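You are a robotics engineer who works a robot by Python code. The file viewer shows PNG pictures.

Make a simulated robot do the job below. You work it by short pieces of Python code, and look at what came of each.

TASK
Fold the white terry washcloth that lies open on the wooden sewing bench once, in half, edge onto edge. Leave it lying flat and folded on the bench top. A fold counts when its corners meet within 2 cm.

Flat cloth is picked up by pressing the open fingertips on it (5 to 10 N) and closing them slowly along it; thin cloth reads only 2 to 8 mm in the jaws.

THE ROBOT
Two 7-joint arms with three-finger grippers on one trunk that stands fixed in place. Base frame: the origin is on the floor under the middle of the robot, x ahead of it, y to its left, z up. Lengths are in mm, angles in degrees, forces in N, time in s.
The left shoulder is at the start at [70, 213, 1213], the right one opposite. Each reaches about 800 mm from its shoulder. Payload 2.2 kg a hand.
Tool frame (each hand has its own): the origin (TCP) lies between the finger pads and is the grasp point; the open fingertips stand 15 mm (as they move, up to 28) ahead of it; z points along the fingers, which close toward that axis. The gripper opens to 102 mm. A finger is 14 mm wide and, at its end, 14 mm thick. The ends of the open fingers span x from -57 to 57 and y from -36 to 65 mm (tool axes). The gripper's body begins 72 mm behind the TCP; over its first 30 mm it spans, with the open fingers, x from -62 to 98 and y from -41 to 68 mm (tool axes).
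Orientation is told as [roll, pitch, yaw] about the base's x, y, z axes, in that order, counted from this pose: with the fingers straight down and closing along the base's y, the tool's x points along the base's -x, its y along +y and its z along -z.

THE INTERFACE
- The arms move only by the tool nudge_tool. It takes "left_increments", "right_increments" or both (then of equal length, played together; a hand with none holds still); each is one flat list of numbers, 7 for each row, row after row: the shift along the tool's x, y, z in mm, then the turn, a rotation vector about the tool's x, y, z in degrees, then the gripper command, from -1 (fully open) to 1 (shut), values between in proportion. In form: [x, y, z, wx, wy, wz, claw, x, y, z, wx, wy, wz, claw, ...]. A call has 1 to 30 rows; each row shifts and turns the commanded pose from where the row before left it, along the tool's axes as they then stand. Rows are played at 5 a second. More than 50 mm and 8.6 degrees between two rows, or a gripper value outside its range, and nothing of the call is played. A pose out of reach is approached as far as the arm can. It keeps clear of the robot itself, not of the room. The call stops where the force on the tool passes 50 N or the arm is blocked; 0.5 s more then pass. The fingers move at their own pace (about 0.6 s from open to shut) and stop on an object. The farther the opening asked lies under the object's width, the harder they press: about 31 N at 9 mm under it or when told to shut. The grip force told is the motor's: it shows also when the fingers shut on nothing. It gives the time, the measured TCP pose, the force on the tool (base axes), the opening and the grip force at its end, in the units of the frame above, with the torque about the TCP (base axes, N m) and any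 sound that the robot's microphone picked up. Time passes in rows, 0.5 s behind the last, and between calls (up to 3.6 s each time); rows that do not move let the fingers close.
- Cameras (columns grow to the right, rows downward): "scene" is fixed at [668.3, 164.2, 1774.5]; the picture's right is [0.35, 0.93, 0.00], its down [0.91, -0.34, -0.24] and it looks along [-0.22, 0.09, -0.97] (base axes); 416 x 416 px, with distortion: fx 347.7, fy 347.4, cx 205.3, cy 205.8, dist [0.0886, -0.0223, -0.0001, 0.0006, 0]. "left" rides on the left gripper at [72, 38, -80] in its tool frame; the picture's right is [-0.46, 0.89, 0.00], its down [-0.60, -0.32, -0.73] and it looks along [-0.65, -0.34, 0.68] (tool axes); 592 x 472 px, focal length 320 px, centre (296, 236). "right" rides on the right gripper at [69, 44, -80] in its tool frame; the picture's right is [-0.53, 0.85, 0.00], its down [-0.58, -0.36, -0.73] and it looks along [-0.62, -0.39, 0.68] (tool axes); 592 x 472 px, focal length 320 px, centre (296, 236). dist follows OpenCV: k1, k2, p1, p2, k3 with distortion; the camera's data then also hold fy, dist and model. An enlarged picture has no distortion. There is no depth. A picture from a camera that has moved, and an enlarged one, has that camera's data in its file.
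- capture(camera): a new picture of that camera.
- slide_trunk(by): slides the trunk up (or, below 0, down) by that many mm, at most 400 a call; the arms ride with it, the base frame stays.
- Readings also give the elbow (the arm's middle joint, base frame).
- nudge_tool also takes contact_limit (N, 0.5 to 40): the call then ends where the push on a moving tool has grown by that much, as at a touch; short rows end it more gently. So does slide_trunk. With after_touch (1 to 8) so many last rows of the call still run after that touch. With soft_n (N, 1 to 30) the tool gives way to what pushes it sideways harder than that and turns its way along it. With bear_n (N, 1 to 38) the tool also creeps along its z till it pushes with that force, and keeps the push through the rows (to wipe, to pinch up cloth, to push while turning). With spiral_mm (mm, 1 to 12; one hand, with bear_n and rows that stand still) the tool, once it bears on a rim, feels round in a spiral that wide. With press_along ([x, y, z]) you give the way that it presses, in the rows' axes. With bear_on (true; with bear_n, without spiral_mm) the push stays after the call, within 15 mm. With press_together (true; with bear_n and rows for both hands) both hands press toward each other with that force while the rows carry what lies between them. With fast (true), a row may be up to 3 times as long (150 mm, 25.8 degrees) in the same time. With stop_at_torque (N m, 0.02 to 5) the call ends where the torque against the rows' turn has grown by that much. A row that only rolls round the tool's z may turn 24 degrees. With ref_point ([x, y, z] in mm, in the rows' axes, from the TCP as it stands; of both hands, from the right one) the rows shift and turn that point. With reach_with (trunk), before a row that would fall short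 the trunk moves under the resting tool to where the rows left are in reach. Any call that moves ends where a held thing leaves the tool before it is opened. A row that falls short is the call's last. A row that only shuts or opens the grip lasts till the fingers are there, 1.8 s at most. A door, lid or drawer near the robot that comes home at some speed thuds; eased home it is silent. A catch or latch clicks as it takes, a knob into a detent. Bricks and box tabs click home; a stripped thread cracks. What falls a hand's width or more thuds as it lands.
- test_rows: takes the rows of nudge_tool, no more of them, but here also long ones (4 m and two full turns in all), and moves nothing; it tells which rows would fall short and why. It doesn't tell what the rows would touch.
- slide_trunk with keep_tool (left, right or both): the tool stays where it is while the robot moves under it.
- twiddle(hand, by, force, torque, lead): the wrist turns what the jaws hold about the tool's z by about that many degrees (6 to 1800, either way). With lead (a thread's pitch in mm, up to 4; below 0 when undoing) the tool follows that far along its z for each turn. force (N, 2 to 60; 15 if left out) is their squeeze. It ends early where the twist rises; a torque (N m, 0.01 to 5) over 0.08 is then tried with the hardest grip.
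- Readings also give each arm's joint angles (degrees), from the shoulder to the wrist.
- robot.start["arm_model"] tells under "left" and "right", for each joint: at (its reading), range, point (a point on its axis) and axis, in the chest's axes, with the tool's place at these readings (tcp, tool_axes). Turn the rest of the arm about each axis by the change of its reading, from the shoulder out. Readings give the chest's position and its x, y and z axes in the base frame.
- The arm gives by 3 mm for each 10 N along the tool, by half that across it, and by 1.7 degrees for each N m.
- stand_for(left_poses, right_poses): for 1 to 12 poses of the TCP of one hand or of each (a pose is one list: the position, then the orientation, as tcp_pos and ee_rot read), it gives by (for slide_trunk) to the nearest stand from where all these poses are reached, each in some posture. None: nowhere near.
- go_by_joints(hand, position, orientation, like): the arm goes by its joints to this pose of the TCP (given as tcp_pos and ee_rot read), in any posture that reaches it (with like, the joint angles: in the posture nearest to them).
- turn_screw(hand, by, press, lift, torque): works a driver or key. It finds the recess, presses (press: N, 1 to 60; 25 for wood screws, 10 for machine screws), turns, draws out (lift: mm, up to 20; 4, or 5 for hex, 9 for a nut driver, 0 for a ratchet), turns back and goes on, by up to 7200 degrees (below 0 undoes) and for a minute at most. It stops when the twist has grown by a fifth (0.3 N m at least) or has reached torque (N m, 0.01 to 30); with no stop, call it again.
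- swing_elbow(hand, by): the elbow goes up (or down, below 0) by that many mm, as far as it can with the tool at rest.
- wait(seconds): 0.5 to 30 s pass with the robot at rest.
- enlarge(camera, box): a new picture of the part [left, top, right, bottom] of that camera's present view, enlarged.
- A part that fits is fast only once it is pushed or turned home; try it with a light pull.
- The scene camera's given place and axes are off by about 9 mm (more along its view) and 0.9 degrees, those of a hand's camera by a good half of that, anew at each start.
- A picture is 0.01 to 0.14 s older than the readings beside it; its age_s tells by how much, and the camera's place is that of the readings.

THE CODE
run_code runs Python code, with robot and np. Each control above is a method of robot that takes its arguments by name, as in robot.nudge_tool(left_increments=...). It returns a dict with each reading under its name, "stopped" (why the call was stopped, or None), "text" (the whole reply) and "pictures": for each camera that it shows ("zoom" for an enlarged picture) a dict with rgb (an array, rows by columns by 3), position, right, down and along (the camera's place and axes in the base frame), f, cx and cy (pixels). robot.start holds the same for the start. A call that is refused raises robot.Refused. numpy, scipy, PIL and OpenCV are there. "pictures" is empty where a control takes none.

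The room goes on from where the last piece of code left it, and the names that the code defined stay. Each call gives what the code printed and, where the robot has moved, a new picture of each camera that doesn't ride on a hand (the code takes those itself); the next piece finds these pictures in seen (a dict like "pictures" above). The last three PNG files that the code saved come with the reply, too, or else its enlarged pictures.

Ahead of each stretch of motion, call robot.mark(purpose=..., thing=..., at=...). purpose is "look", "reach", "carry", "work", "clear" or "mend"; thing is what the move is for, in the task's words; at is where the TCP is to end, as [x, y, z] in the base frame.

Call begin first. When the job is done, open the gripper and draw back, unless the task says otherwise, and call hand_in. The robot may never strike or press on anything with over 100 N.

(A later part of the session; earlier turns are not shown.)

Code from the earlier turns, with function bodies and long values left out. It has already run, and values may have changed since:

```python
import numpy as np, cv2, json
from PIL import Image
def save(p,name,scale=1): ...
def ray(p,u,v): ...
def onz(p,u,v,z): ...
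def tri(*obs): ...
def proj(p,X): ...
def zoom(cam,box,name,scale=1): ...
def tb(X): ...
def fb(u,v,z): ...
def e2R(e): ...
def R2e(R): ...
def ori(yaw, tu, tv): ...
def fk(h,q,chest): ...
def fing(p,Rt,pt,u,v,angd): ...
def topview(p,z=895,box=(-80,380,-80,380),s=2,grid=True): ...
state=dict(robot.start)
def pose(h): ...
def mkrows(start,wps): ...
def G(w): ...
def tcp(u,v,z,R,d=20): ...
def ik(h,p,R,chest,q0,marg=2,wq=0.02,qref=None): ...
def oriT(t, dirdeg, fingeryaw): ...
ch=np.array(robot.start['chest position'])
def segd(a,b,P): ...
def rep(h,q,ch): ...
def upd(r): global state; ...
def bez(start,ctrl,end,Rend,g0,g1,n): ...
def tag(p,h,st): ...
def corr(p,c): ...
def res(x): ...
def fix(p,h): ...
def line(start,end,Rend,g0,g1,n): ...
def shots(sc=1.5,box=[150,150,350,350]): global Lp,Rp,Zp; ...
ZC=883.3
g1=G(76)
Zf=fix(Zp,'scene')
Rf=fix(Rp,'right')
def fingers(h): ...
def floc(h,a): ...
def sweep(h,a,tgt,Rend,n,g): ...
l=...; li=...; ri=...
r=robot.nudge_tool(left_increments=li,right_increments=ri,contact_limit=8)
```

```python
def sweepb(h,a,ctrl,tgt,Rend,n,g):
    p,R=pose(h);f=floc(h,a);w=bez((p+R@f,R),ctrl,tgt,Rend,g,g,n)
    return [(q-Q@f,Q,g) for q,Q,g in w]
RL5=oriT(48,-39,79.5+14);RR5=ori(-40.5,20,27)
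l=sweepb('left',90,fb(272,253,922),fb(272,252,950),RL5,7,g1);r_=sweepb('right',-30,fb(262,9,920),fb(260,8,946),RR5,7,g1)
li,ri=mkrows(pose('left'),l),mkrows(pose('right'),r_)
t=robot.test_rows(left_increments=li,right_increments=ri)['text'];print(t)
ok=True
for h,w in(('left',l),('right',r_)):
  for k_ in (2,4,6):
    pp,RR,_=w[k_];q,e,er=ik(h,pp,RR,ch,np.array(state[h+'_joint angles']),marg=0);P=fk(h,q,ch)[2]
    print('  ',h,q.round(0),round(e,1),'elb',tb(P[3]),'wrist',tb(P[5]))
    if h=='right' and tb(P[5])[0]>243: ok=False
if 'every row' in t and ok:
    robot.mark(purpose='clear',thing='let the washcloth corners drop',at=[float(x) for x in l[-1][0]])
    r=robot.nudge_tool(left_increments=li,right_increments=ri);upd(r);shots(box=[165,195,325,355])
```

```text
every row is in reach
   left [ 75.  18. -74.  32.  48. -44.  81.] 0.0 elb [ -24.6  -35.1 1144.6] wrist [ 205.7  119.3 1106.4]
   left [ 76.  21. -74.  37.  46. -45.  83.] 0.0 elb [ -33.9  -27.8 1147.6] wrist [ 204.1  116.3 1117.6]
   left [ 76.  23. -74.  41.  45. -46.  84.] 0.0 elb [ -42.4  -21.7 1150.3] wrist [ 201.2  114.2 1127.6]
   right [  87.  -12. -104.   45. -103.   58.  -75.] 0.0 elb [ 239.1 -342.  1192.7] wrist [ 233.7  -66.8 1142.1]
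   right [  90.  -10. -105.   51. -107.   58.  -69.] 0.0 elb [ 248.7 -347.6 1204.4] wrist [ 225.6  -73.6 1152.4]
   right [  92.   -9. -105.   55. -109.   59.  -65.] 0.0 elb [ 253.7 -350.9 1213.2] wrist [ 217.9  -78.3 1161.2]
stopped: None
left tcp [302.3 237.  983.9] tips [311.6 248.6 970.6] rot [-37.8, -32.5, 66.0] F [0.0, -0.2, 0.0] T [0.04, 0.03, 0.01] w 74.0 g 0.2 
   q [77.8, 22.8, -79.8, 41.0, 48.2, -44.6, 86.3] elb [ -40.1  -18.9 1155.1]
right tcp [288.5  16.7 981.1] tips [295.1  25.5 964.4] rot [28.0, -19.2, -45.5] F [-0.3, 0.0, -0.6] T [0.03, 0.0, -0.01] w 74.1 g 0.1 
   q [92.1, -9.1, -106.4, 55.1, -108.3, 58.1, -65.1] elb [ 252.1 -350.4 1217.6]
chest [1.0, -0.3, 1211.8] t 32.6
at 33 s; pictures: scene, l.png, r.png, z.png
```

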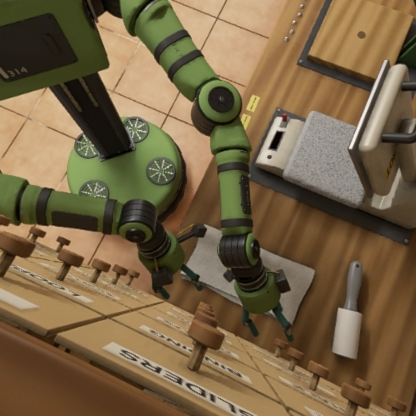

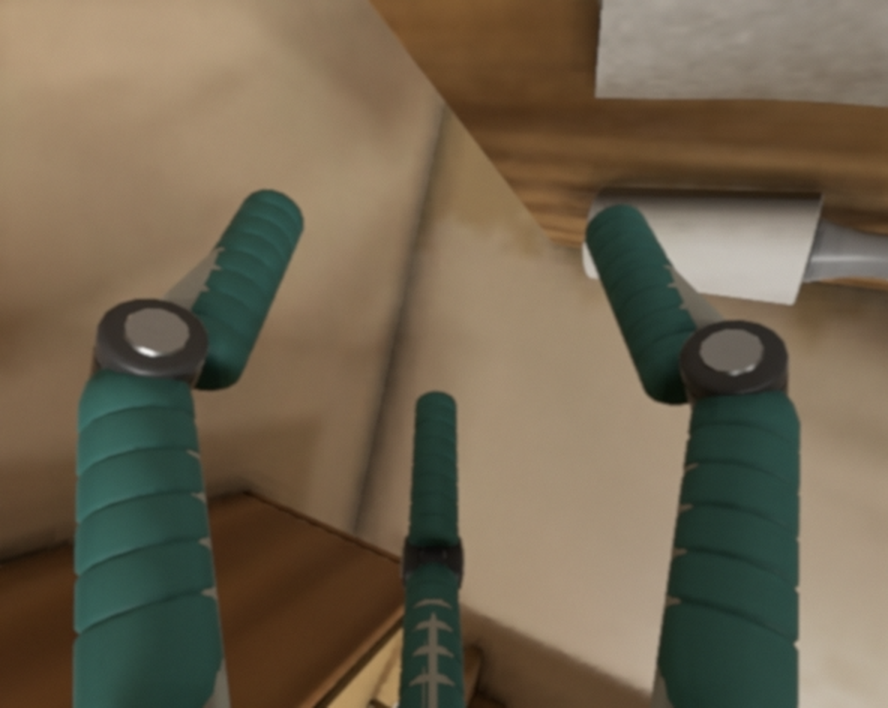

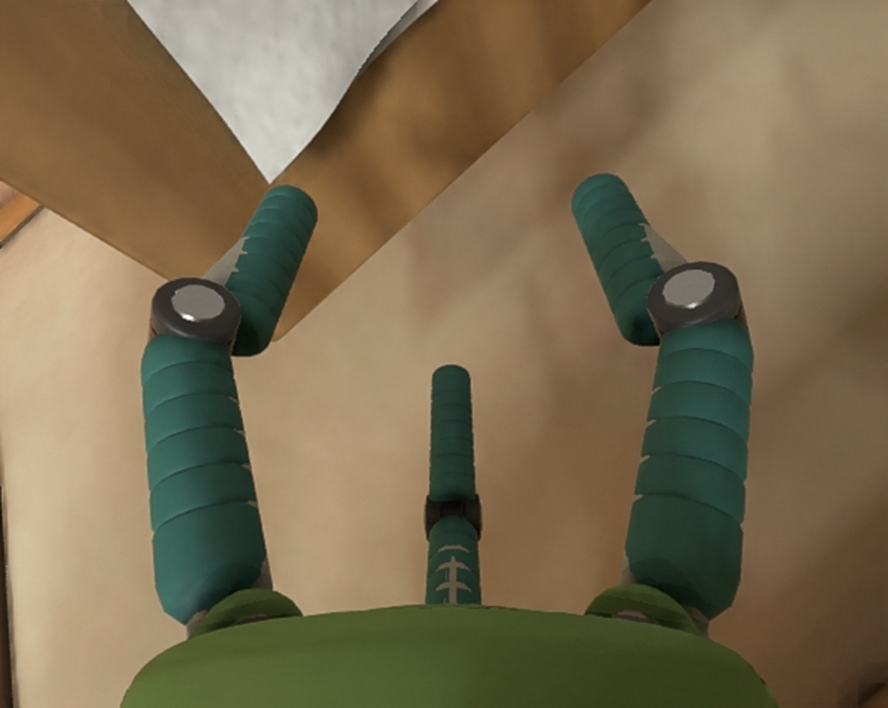

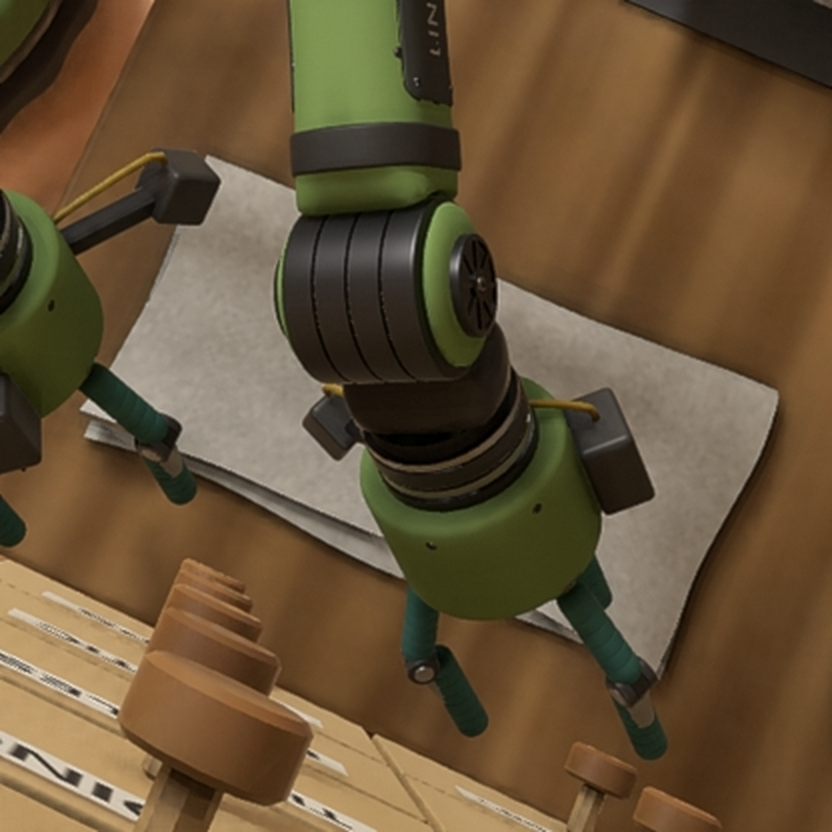

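```python
Za=zoom('scene',[160,250,230,320],'a.png',2);Zb=zoom('scene',[255,285,325,355],'b.png',2);Zc=zoom('left',[340,0,500,128],'c.png',1.5)
Za['hand']='scene';Zb['hand']='scene'
Zf=fix(Zp,'scene');Rf=fix(Rp,'right');Lf=fix(Lp,'left')
X=tri((Zf,80/2,410/2),(Rf,270/1.5,182/1.5));print('A',tb(X[0]),X[1],'D',tb(onz(Zf,84/2,436/2,ZC)))
for z in(883,888,893):print(z,tb(onz(Lf,596/1.5,96/1.5,z)),tb(onz(Zf,40,205,z)))
```

```text
A [272.    8.2 906.6] [1.0, 1.0] D [282.4  11.6 883.3]
883 [304.5 318.8 883. ] [271.5   5.3 883. ]
888 [301.7 309.3 888. ] [271.6   5.7 888. ]
893 [298.8 299.7 893. ] [271.7   6.1 893. ]
at 33 s; pictures: a.png, b.png, c.png
```

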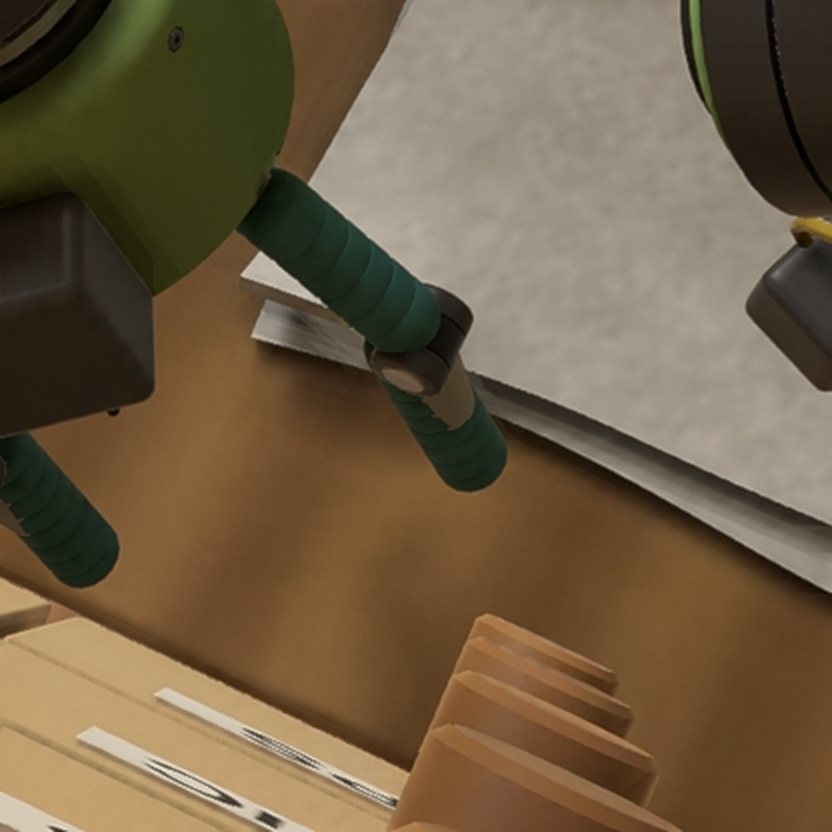

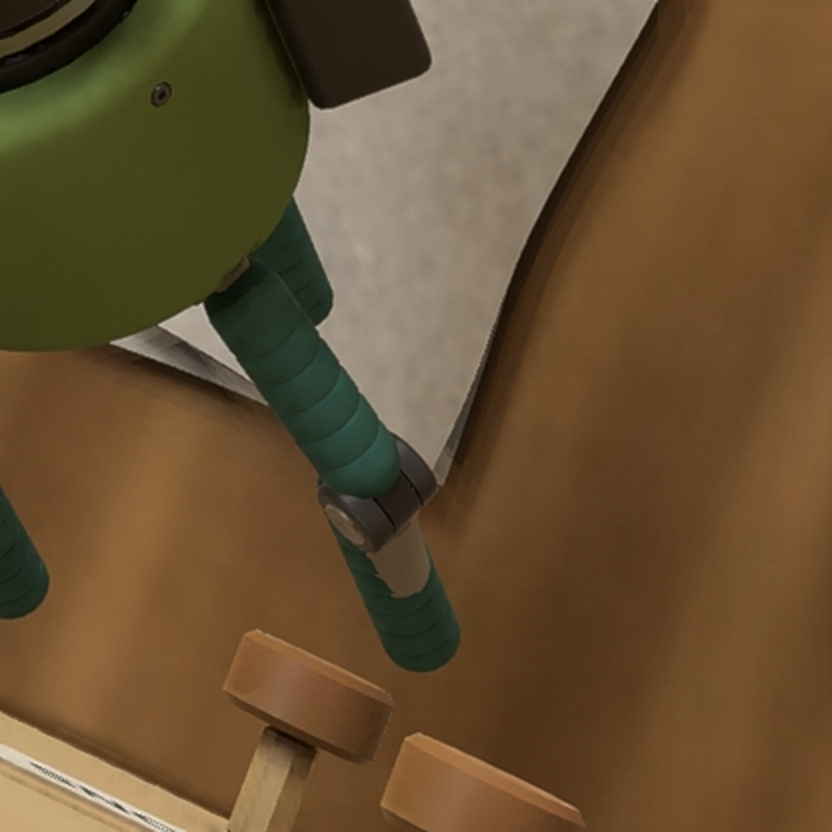

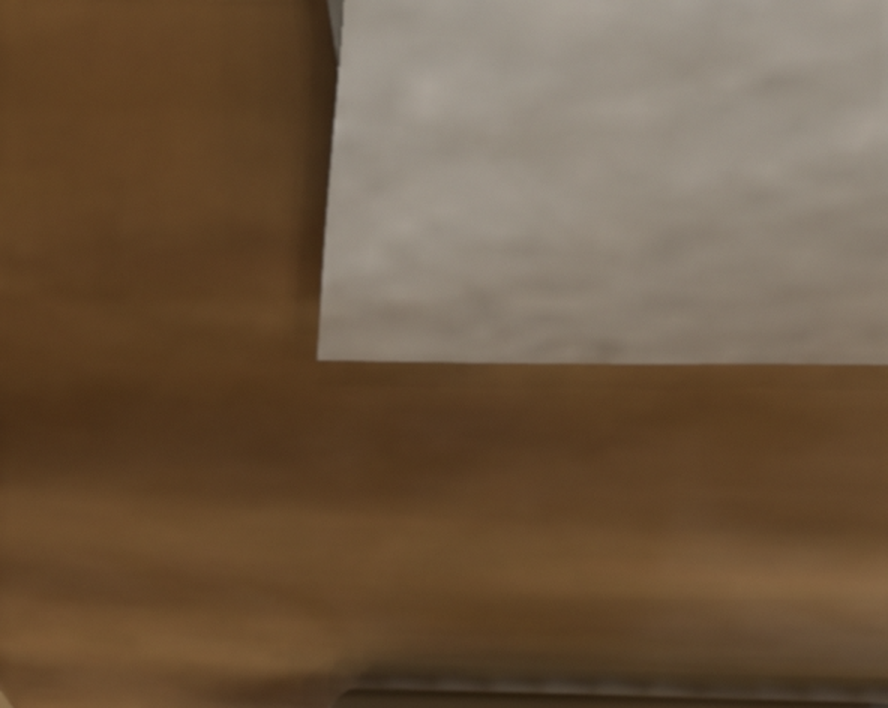

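```python
r=robot.wait(seconds=2);upd(r)
Za=zoom('scene',[160,250,230,320],'a.png',2);Za['hand']='scene'
Rp=robot.capture(camera='right')['pictures']['right'];save(Rp,'r.png',1.5);tag(Rp,'right',state)
Zc=zoom('right',[100,0,320,175],'c.png',1.5);tag(Zc,'right',state)
```

```text
stopped: None
left tcp [302.1 237.1 983.9] tips [311.5 248.7 970.6] rot [-38.0, -32.5, 66.0] F [-0.4, 0.2, 0.2] T [-0.01, -0.03, 0.02] w 74.0 g 0.0 
   q [77.8, 22.8, -79.8, 41.0, 48.2, -44.5, 86.3] elb [ -40.1  -18.9 1155.1]
right tcp [288.1  16.6 981.2] tips [294.7  25.4 964.5] rot [27.9, -19.2, -45.4] F [0.5, 0.5, -1.0] T [0.02, 0.02, -0.02] w 74.1 g 0.0 
   q [92.1, -9.1, -106.4, 55.2, -108.3, 58.1, -65.1] elb [ 252.1 -350.4 1217.6]
chest [0.9, -0.2, 1211.8] t 34.6
at 35 s; pictures: scene, a.png, r.png, c.png
```

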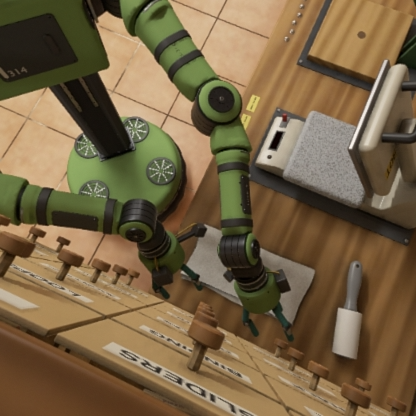

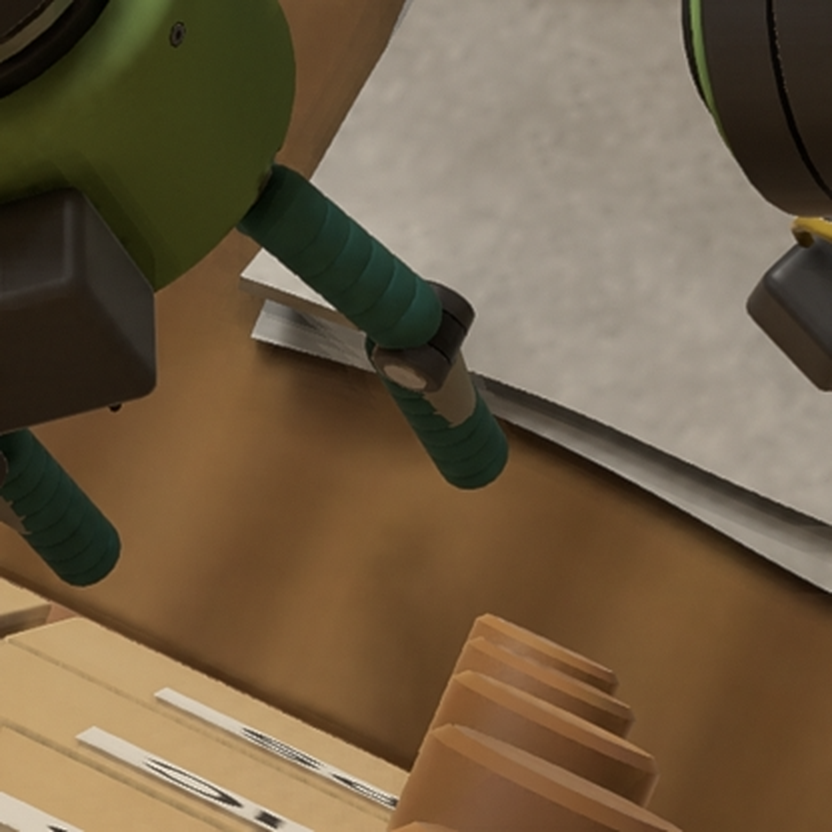

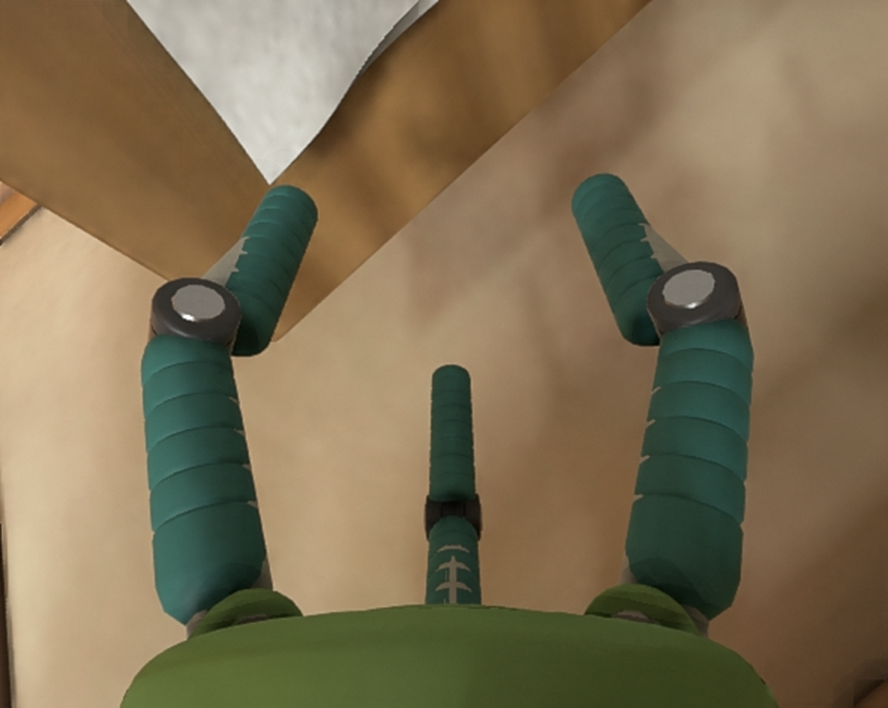

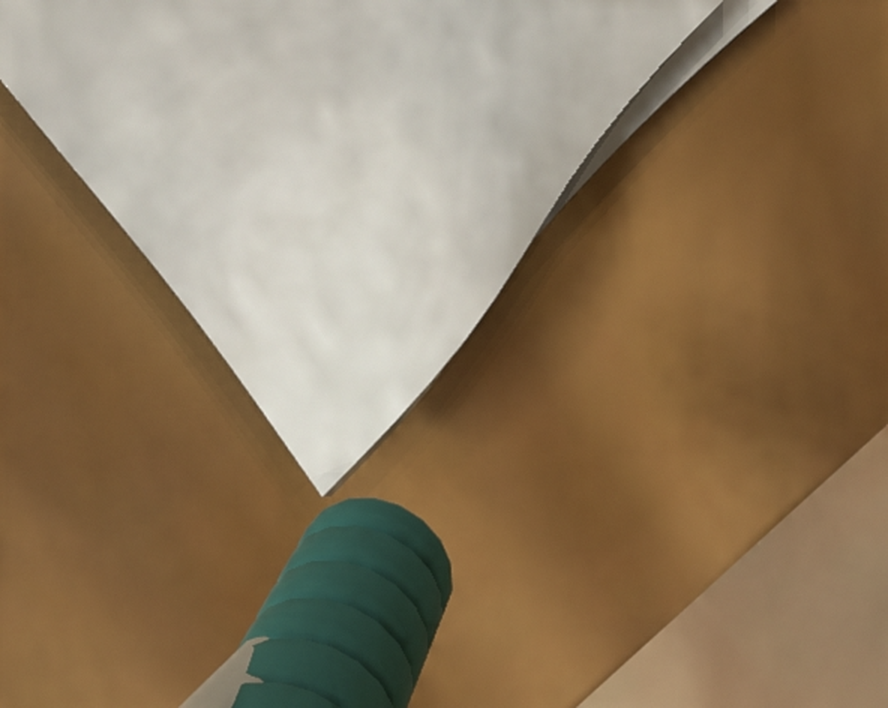

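```python
Zaf=fix(Za,'scene');Zcf=fix(Zc,'right');Zbf=fix(Zb,'scene');Rf=fix(Rp,'right')
print(Zc['rgb'].shape)
X=tri((Zaf,240/2,279/2),(Zcf,323/1.5,495/1.5));print('A',tb(X[0]),X[1],'D',tb(onz(Zaf,250/2,337/2,ZC)))
def match(curve,cam,pts,pc):
    # for pixels pts in camera pc, find height at which they fall on the polyline curve of cam
    cv=np.concatenate([np.linspace(curve[i],curve[i+1],60) for i in range(len(curve)-1)])
    for uv in pts:
        best=min((np.linalg.norm(cv-proj(cam,onz(pc,*uv,z)),axis=1).min(),z) for z in np.arange(878,925,.5))
        print(tb(onz(pc,*uv,best[1])),round(best[0],1))
print('top edge');match(np.array([(240,279),(325,305),(475,372),(600,420),(700,466),(828,522)])/2,Zaf,np.array([(323,495),(400,415),(470,335),(535,237),(600,135),(660,65),(720,3)])/1.5,Zcf)
print('front side');match(np.array([(240,279),(260,252),(312,175),(370,75),(405,5)])/2,Zaf,np.array([(280,432),(230,360),(160,270),(80,175),(2,82)])/1.5,Zcf)
print('back side');match(np.array([(425,495),(437,470),(465,410),(495,330),(520,260),(570,160),(655,5)])/2,Zbf,np.array([(596,96),(650,98),(720,99),(800,102),(880,106)])/1.5,Lf)
print('C',tb(onz(Zbf,441/2,488/2,ZC)))
Image.fromarray(topview(Zf,ZC+5,(100,340,-30,340),2.6)).save('t.png')
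```

```text
(472, 592, 3)
A [272.5   7.8 906. ] [0.8, 0.8] D [282.6  11.5 883.3]
top edge
[272.5   8.6 906. ] 0.2
[271.9  21.5 907.5] 0.4
[272.1  33.5 906.5] 0.5
[272.8  46.8 901.5] 0.1
[273.6  60.9 895.5] 0.5
[273.8  71.5 894.5] 0.4
[273.7  81.1 895. ] 0.1
front side
[258.3  11.9 917. ] 0.2
[250.2  14.  917. ] 0.2
[240.1  15.9 918.5] 0.1
[232.   17.1 916. ] 0.2
[225.2  18.2 912.5] 0.2
back side
[298.8 299.7 893. ] 2.0
[282.1 301.9 893. ] 0.8
[262.1 304.4 892.5] 0.9
[241.4 306.2 893. ] 0.5
[222.3 310.2 892.5] 1.0
C [295.7 304.7 883.3]
at 35 s; pictures: t.png
```

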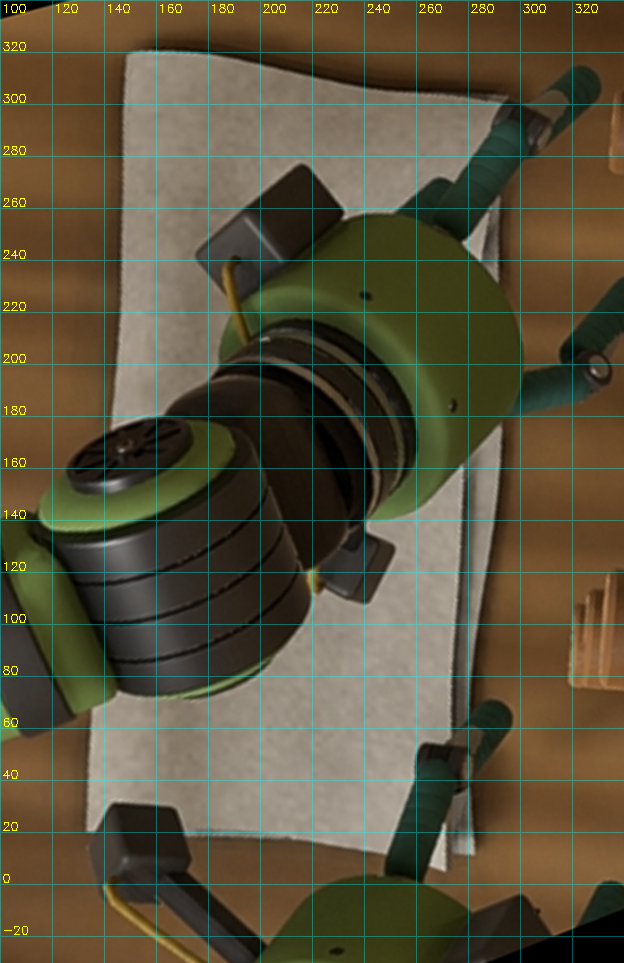

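```python
RR6=ori(-40.5,16,25)
r_=sweepb('right',-30,fb(260,18,915),fb(267,19,890),RR6,12,g1)
ri=mkrows(pose('right'),r_)
t=robot.test_rows(right_increments=ri)['text'];print(t)
if 'every row' in t:
    robot.mark(purpose='work',thing='pat the curled washcloth corner flat',at=[float(x) for x in r_[-1][0]])
    r=robot.nudge_tool(right_increments=ri,contact_limit=3);upd(r);print(fingers('right'))
    Rp=robot.capture(camera='right')['pictures']['right'];save(Rp,'r.png',1.5);tag(Rp,'right',state)
    Za=zoom('scene',[160,230,250,320],'a.png',2);Za['hand']='scene'
```

```text
every row is in reach
stopped: None
left tcp [301.9 236.9 984.2] tips [311.3 248.5 970.9] rot [-38.1, -32.6, 66.0] F [-0.3, 0.3, -0.6] T [-0.01, 0.0, -0.02] w 74.0 g 0.0 
   q [77.8, 22.8, -79.8, 41.0, 48.2, -44.5, 86.3] elb [ -40.1  -18.9 1155.1]
right tcp [297.8  29.6 926.7] tips [303.2  38.  909.3] rot [25.7, -15.4, -44.3] F [0.0, 0.5, 1.3] T [0.04, 0.0, 0.02] w 74.1 g 0.0 
   q [82.8, -16.5, -104.6, 33.7, -103.1, 53.6, -80.5] elb [ 216.9 -332.1 1171.7]
chest [0.5, -0.2, 1211.9] t 37.7
[array([300.2,  77.1, 929.5]), array([267.2,  19.6, 891.7]), array([340.6,  14.7, 912. ])]
at 38 s; pictures: scene, r.png, a.png
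```

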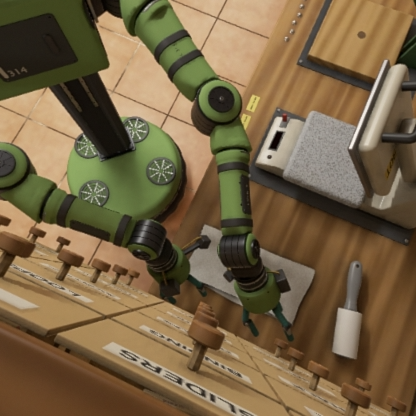

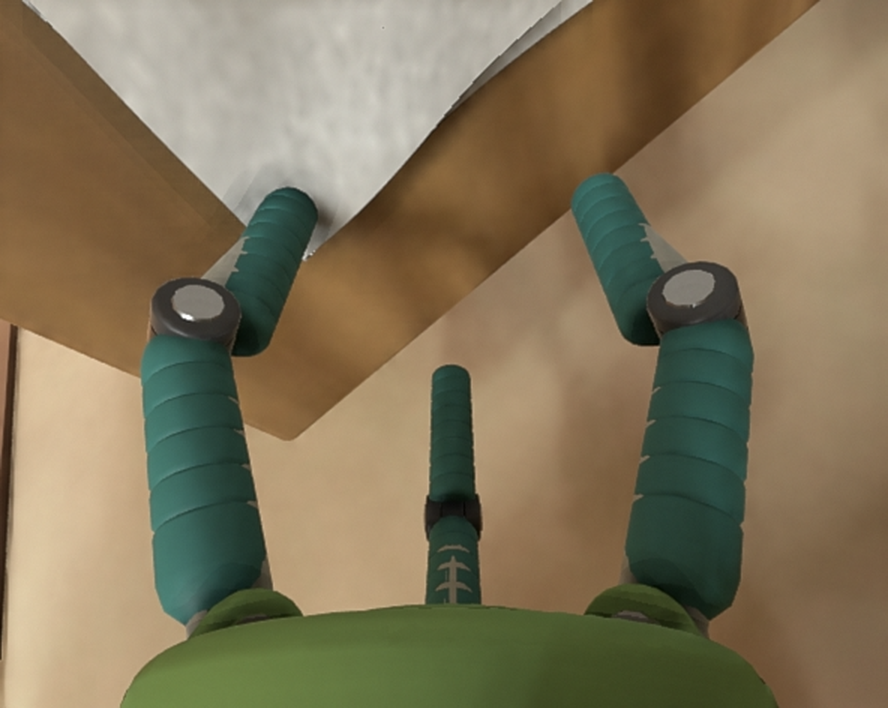

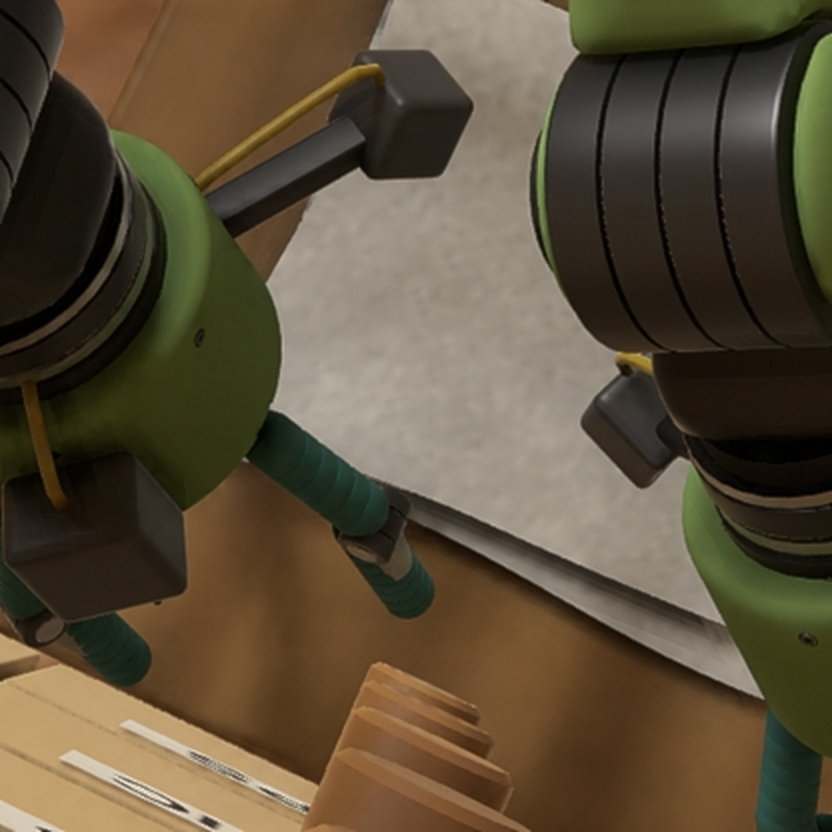

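```python
RR7=ori(-40.5,17,26)
r_=sweepb('right',-30,fb(266,18,925),fb(250,-18,945),RR7,7,g1)
ri=mkrows(pose('right'),r_)
t=robot.test_rows(right_increments=ri)['text'];print(t)
if 'every row' in t:
    robot.mark(purpose='clear',thing='washcloth corner',at=[float(x) for x in r_[-1][0]])
    r=robot.nudge_tool(right_increments=ri);upd(r);print(fingers('right'))
    Rp=robot.capture(camera='right')['pictures']['right'];save(Rp,'r.png',1.5);tag(Rp,'right',state)
    Za=zoom('scene',[160,250,230,320],'a.png',2);Za['hand']='scene'
```

```text
every row is in reach
stopped: None
left tcp [302.1 237.  984. ] tips [311.5 248.6 970.7] rot [-38.0, -32.6, 66.0] F [0.4, 0.5, -0.6] T [0.0, 0.02, 0.01] w 74.0 g 0.1 
   q [77.8, 22.8, -79.8, 41.0, 48.2, -44.5, 86.3] elb [ -40.1  -18.9 1155.1]
right tcp [280.8  -9.4 980.3] tips [ 2.865e+02 -7.000e-01  9.632e+02] rot [27.0, -16.7, -44.1] F [0.1, 0.7, -0.5] T [0.0, 0.0, -0.01] w 74.1 g 0.1 
   q [93.3, -3.3, -105.9, 65.7, -108.3, 59.0, -61.6] elb [ 274.8 -370.1 1222.6]
chest [0.8, -0.3, 1211.8] t 39.7
[array([282.6,  38. , 984.1]), array([251.1, -19. , 944.4]), array([324. , -23.6, 966.3])]
at 40 s; pictures: scene, r.png, a.png
```

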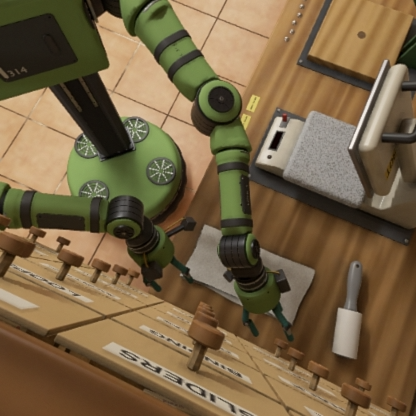

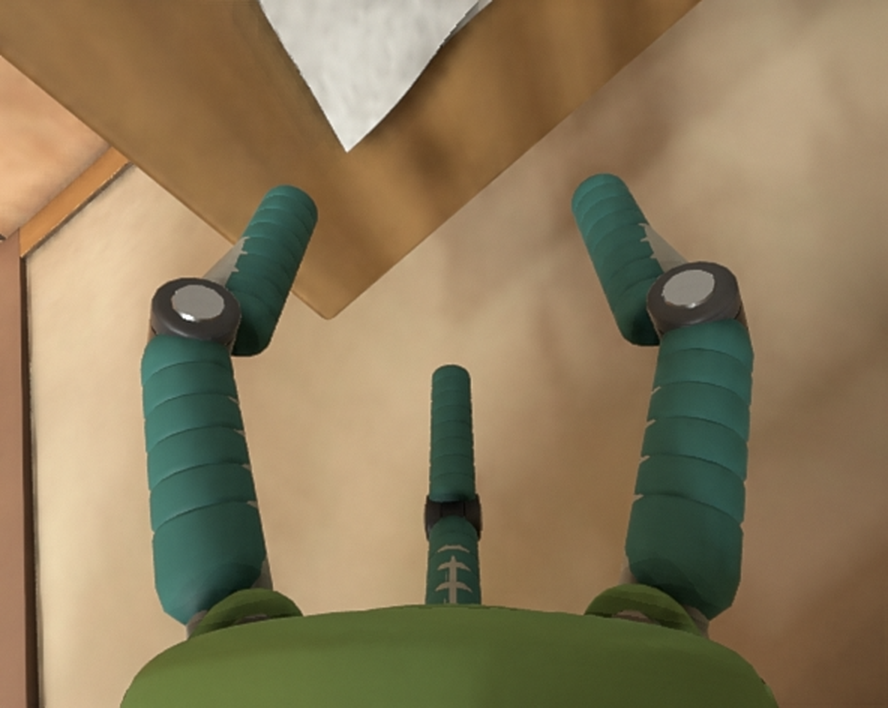

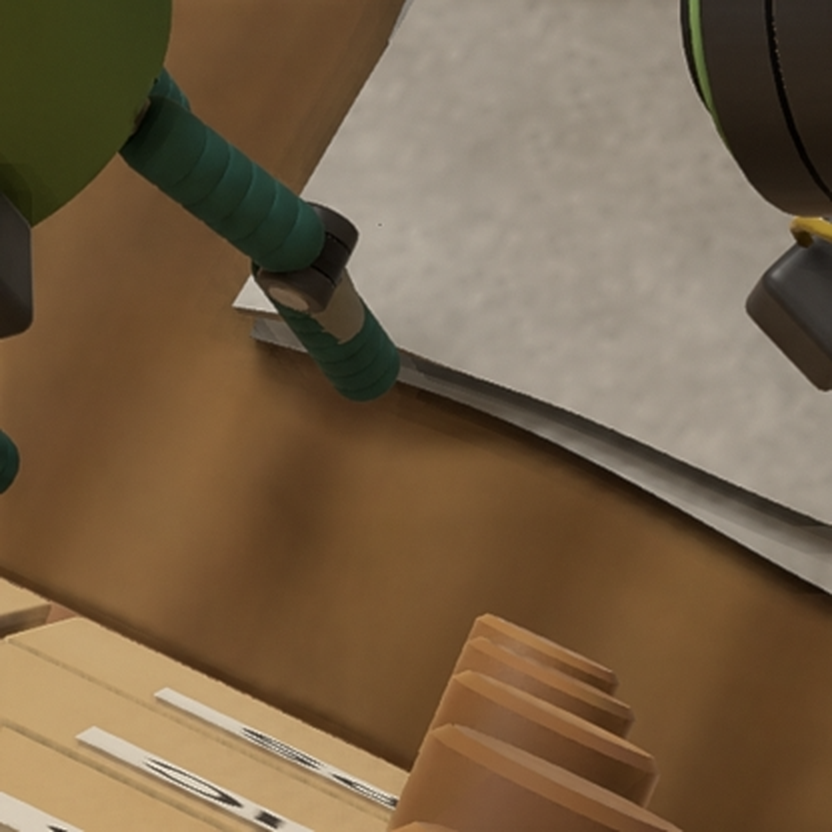

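```python
Zc=zoom('right',[160,0,340,144],'c.png',1.5);tag(Zc,'right',state)
Zaf=fix(Za,'scene');Rf=fix(Rp,'right')
X=tri((Zaf,232/2,306/2),(Rf,347/1.5,152/1.5));print('A',tb(X[0]),X[1],'D',tb(onz(Zaf,250/2,337/2,ZC)))
print('top edge');match(np.array([(232,306),(280,315),(400,350),(475,376),(600,420),(700,466),(828,522)])/2,Zaf,np.array([(347,152),(375,127),(400,100),(425,66),(445,38),(475,3)])/1.5,Rf)
```

```text
A [277.9   7.6 895.4] [1.0, 1.0] D [282.6  11.5 883.3]
top edge
[277.8   8.6 895. ] 0.2
[276.3  21.  899. ] 0.3
[275.3  32.9 900. ] 0.3
[274.6  46.6 897.5] 0.2
[274.2  57.9 895. ] 0.2
[274.   72.8 893.5] 0.2
at 40 s; pictures: c.png
```

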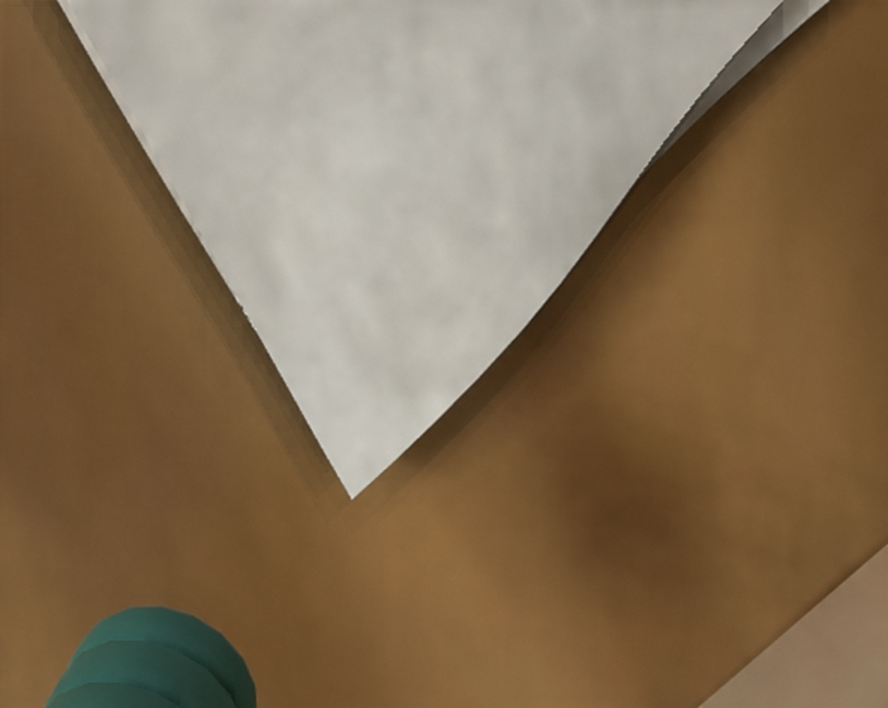

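```python
Lp=robot.capture(camera='left')['pictures']['left'];save(Lp,'l.png',1.5);tag(Lp,'left',state);Lf=fix(Lp,'left')
Zb=zoom('scene',[255,285,325,355],'b.png',2);Zb['hand']='scene';Zbf=fix(Zb,'scene')
print('top edge');match(np.array([(158,327),(200,352),(255,385),(340,435),(425,488)])/2,Zbf,np.array([(596,96),(598,60),(600,30),(602,2)])/1.5,Lf)
```

```text
top edge
[294.2 284.5 901. ] 0.2
[290.7 267.3 900.5] 0.2
[289.2 258.2 898.5] 0.2
[287.3 249.3 898. ] 0.2
at 40 s; pictures: l.png, b.png
```

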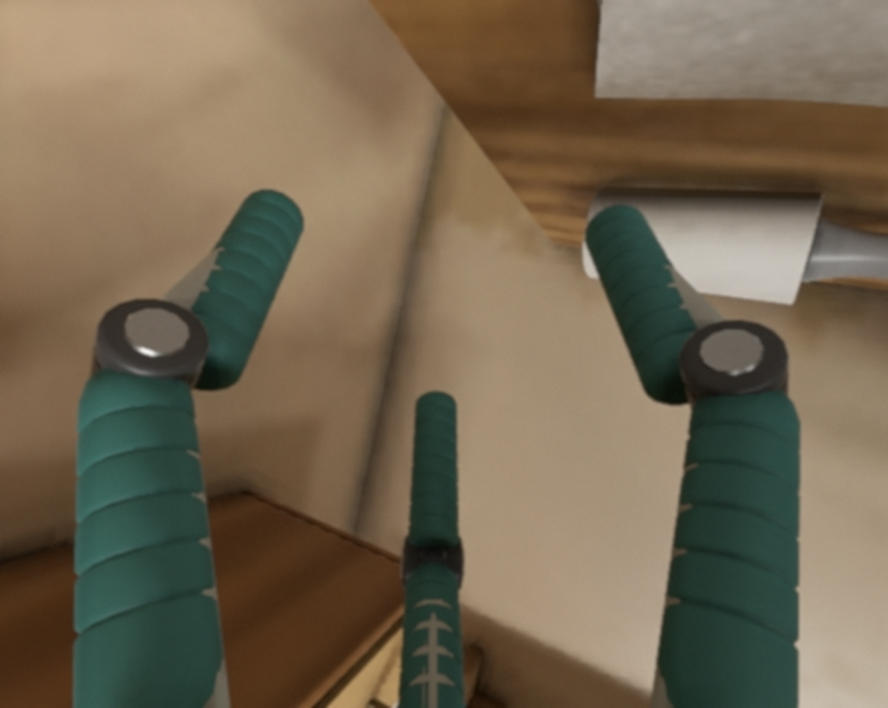

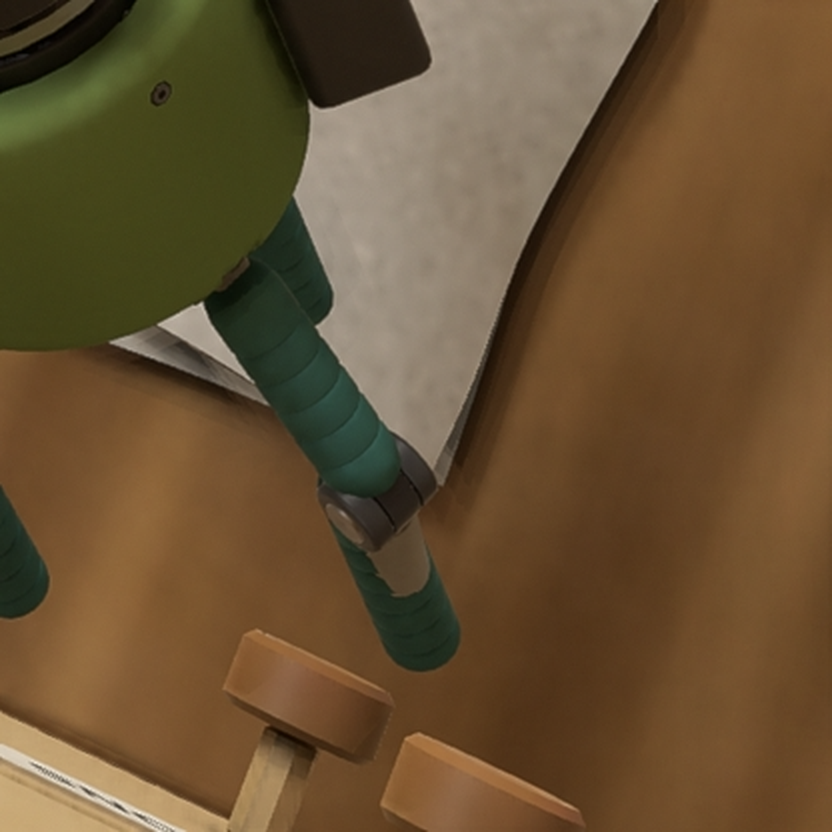

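```python
RL8=oriT(24,-36,79.5+14);RR8=ori(-30,3,12)
eL=tcp(90,150,1015,RL8);eR=tcp(165,-105,1020,RR8)
l=bez(pose('left'),tcp(210,205,1015,RL8),eL,RL8,g1,-1,12);r_=bez(pose('right'),tcp(215,-40,995,RR8),eR,RR8,g1,-1,12)
li,ri=mkrows(pose('left'),l),mkrows(pose('right'),r_)
t=robot.test_rows(left_increments=li,right_increments=ri)['text'];print(t)
ok=True
for h,w in(('left',l),('right',r_)):
  q=np.array(state[h+'_joint angles'])
  for k_ in (1,3,5,8,11):
    pp,RR,_=w[k_];q,e,er=ik(h,pp,RR,ch,q,marg=0);P=fk(h,q,ch)[2]
    print('  ',h,q.round(0),round(e,1),'elb',tb(P[3]),'wrist',tb(P[5]))
    if h=='right' and tb(P[5])[0]>232: ok=False
if 'every row' in t and ok:
    robot.mark(purpose='clear',thing='folded washcloth',at=[float(x) for x in eL])
    r=robot.nudge_tool(left_increments=li,right_increments=ri);upd(r);shots(box=[170,205,330,365])
```

```text
every row is in reach
   left [ 78.  30. -80.  53.  49. -51.  89.] 0.0 elb [ -72.8   -2.7 1162.2] wrist [ 183.5  108.5 1144.9]
   left [ 80.  37. -79.  66.  52. -60.  91.] 0.0 elb [-109.5   12.9 1171.6] wrist [ 155.8  102.2 1169.6]
   left [ 81.  45. -79.  77.  57. -68.  92.] 0.0 elb [-148.    23.3 1181. ] wrist [ 122.4   94.4 1193.2]
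   left [ 82.  55. -78.  91.  64. -77.  94.] 0.0 elb [-202.2   28.5 1191.7] wrist [  71.2   82.2 1218. ]
   left [ 82.  63. -77. 100.  69. -81.  95.] 0.0 elb [-239.9   26.  1197. ] wrist [  34.2   73.1 1228.3]
   right [  95.   -3. -105.   69. -106.   61.  -62.] 0.0 elb [ 279.6 -372.1 1229.5] wrist [ 210.4 -106.5 1175. ]
   right [  96.   -2. -103.   73. -102.   65.  -62.] 0.0 elb [ 282.2 -375.5 1239.7] wrist [ 197.1 -113.2 1192.2]
   right [  98.   -1. -101.   78.  -98.   69.  -63.] 0.0 elb [ 285.3 -379.9 1250.3] wrist [ 182.8 -122.6 1210.5]
   right [101.   1. -99.  85. -92.  73. -63.] 0.0 elb [ 290.4 -387.6 1263.3] wrist [ 164.2 -139.6 1234.1]
   right [102.   3. -97.  90. -88.  76. -63.] 0.0 elb [ 294.5 -393.8 1270.6] wrist [ 152.9 -153.5 1248.1]
stopped: None
left tcp [  85.5  146.1 1034. ] tips [  90.3  152.6 1015.7] rot [-17.3, -16.8, 60.0] F [0.2, -0.3, -0.3] T [0.0, -0.03, -0.01] w 99.8 g 0.0 
   q [79.8, 62.2, -73.5, 99.2, 68.5, -82.2, 93.4] elb [-238.2   24.7 1192.2]
right tcp [ 164.  -107.7 1040.2] tips [ 165.  -103.7 1020.6] rot [11.0, -4.9, -30.7] F [0.1, -0.2, -0.2] T [0.0, 0.0, 0.01] w 99.7 g 0.0 
   q [101.4, 2.4, -96.1, 89.1, -88.0, 77.0, -62.7] elb [ 293.1 -392.8 1269.4]
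chest [0.2, -0.3, 1213.6] t 42.7
at 43 s; pictures: scene, l.png, r.png, z.png
```

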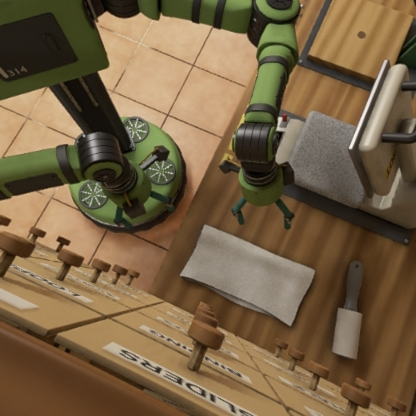

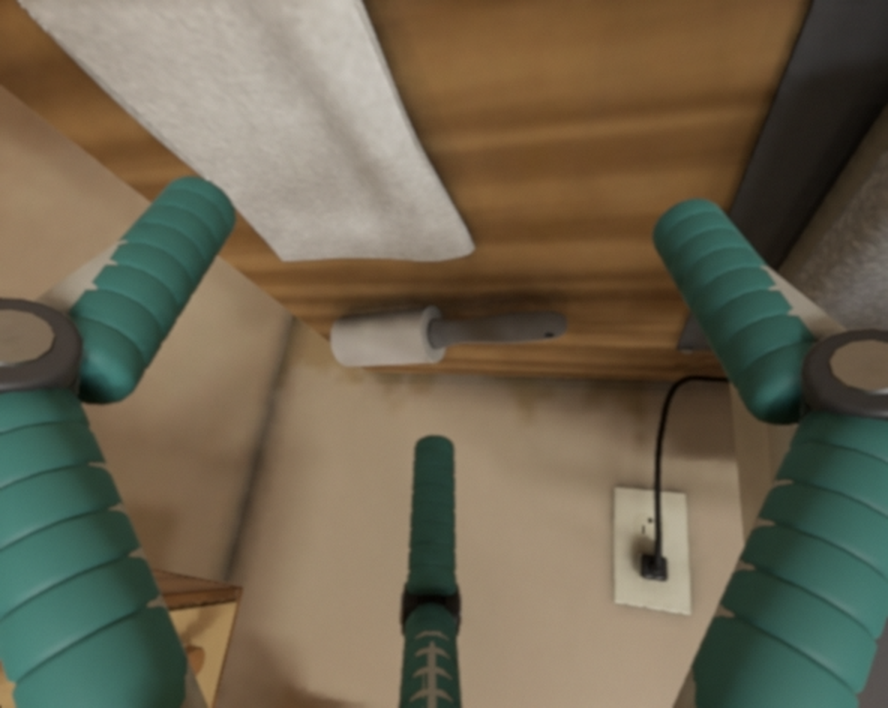

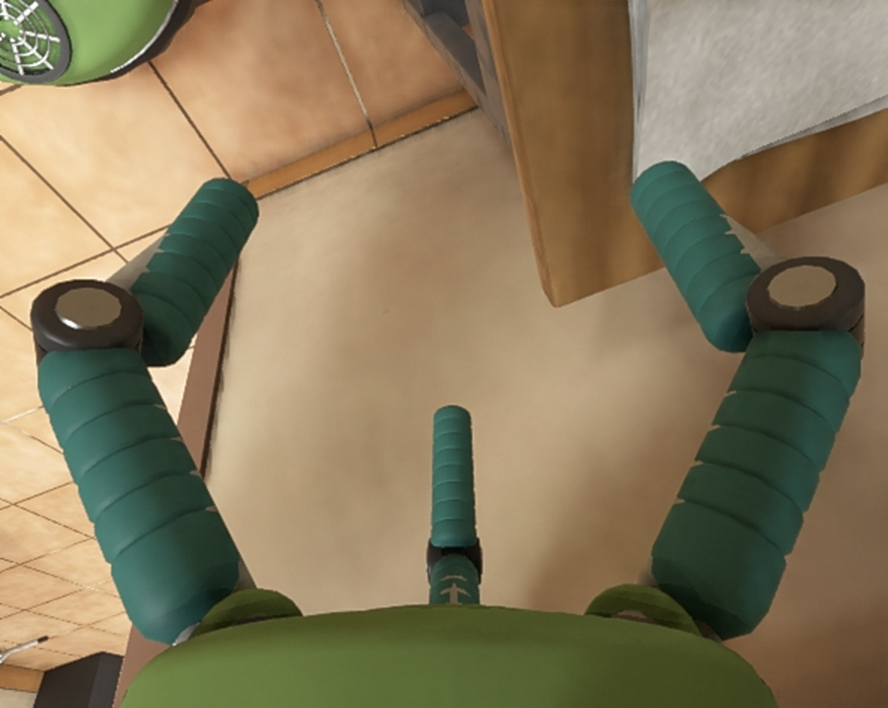

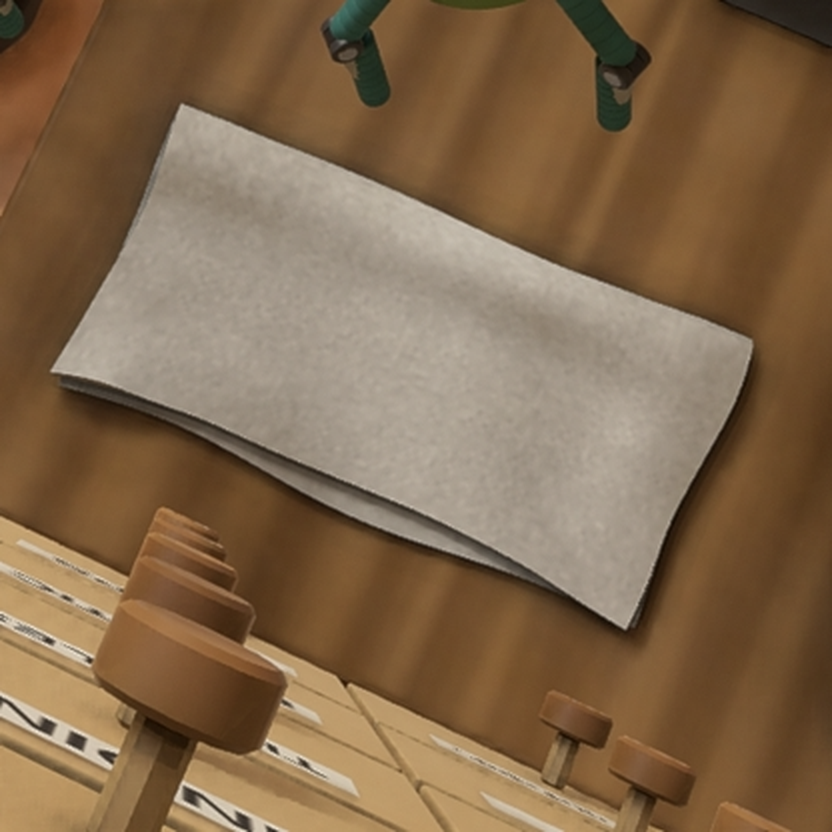

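```python
Zf=fix(Zp,'scene');Lf=fix(Lp,'left');Rf=fix(Rp,'right')
X=tri((Zf,627/2,630/2),(Lf,283/1.5,261/1.5));print('B',tb(X[0]),X[1],'C',tb(onz(Zf,636/2,628/2,ZC)))
X=tri((Zf,753/2,341/2),(Lf,474/1.5,249/1.5));print('fold back end',tb(X[0]),X[1])
top=np.array([(51,372),(100,381),(200,422),(300,463),(400,503),(460,530),(530,572),(627,630)])/2
print('top edge');match(top,Zf,np.array([(283,261),(240,215),(190,167),(140,121),(90,73),(40,22)])/1.5,Lf)
print('back side');match(np.array([(627,630),(650,585),(668,530),(690,485),(720,430),(745,380),(753,341)])/2,Zf,np.array([(283,261),(330,258),(380,258),(420,261),(450,259),(470,253)])/1.5,Lf)
Za=zoom('right',[390,0,592,160],'a.png',1.5);Zb=zoom('left',[0,0,340,220],'b.png',1.6)
Image.fromarray(topview(Zf,ZC+5,(100,340,-30,340),2.6)).save('t.png')
```

```text
B [297.4 300.5 888.1] [0.3, 0.3] C [295.  305.7 883.3]
fold back end [148.2 322.  881.1] [0.1, 0.1]
top edge
[296.9 299.7 888.5] 0.2
[286.5 242.6 889.5] 0.3
[280.  196.4 891.5] 0.2
[278.3 163.  891.5] 0.4
[277.8 135.9 890. ] 0.3
[276.7 112.9 888. ] 0.2
back side
[297.6 300.4 888. ] 0.5
[258.2 306.3 886. ] 0.2
[217.7 312.  887. ] 0.2
[187.1 317.4 889.5] 0.3
[165.7 321.8 887.5] 0.3
[150.7 321.3 884.5] 0.1
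at 43 s; pictures: a.png, b.png, t.png
```

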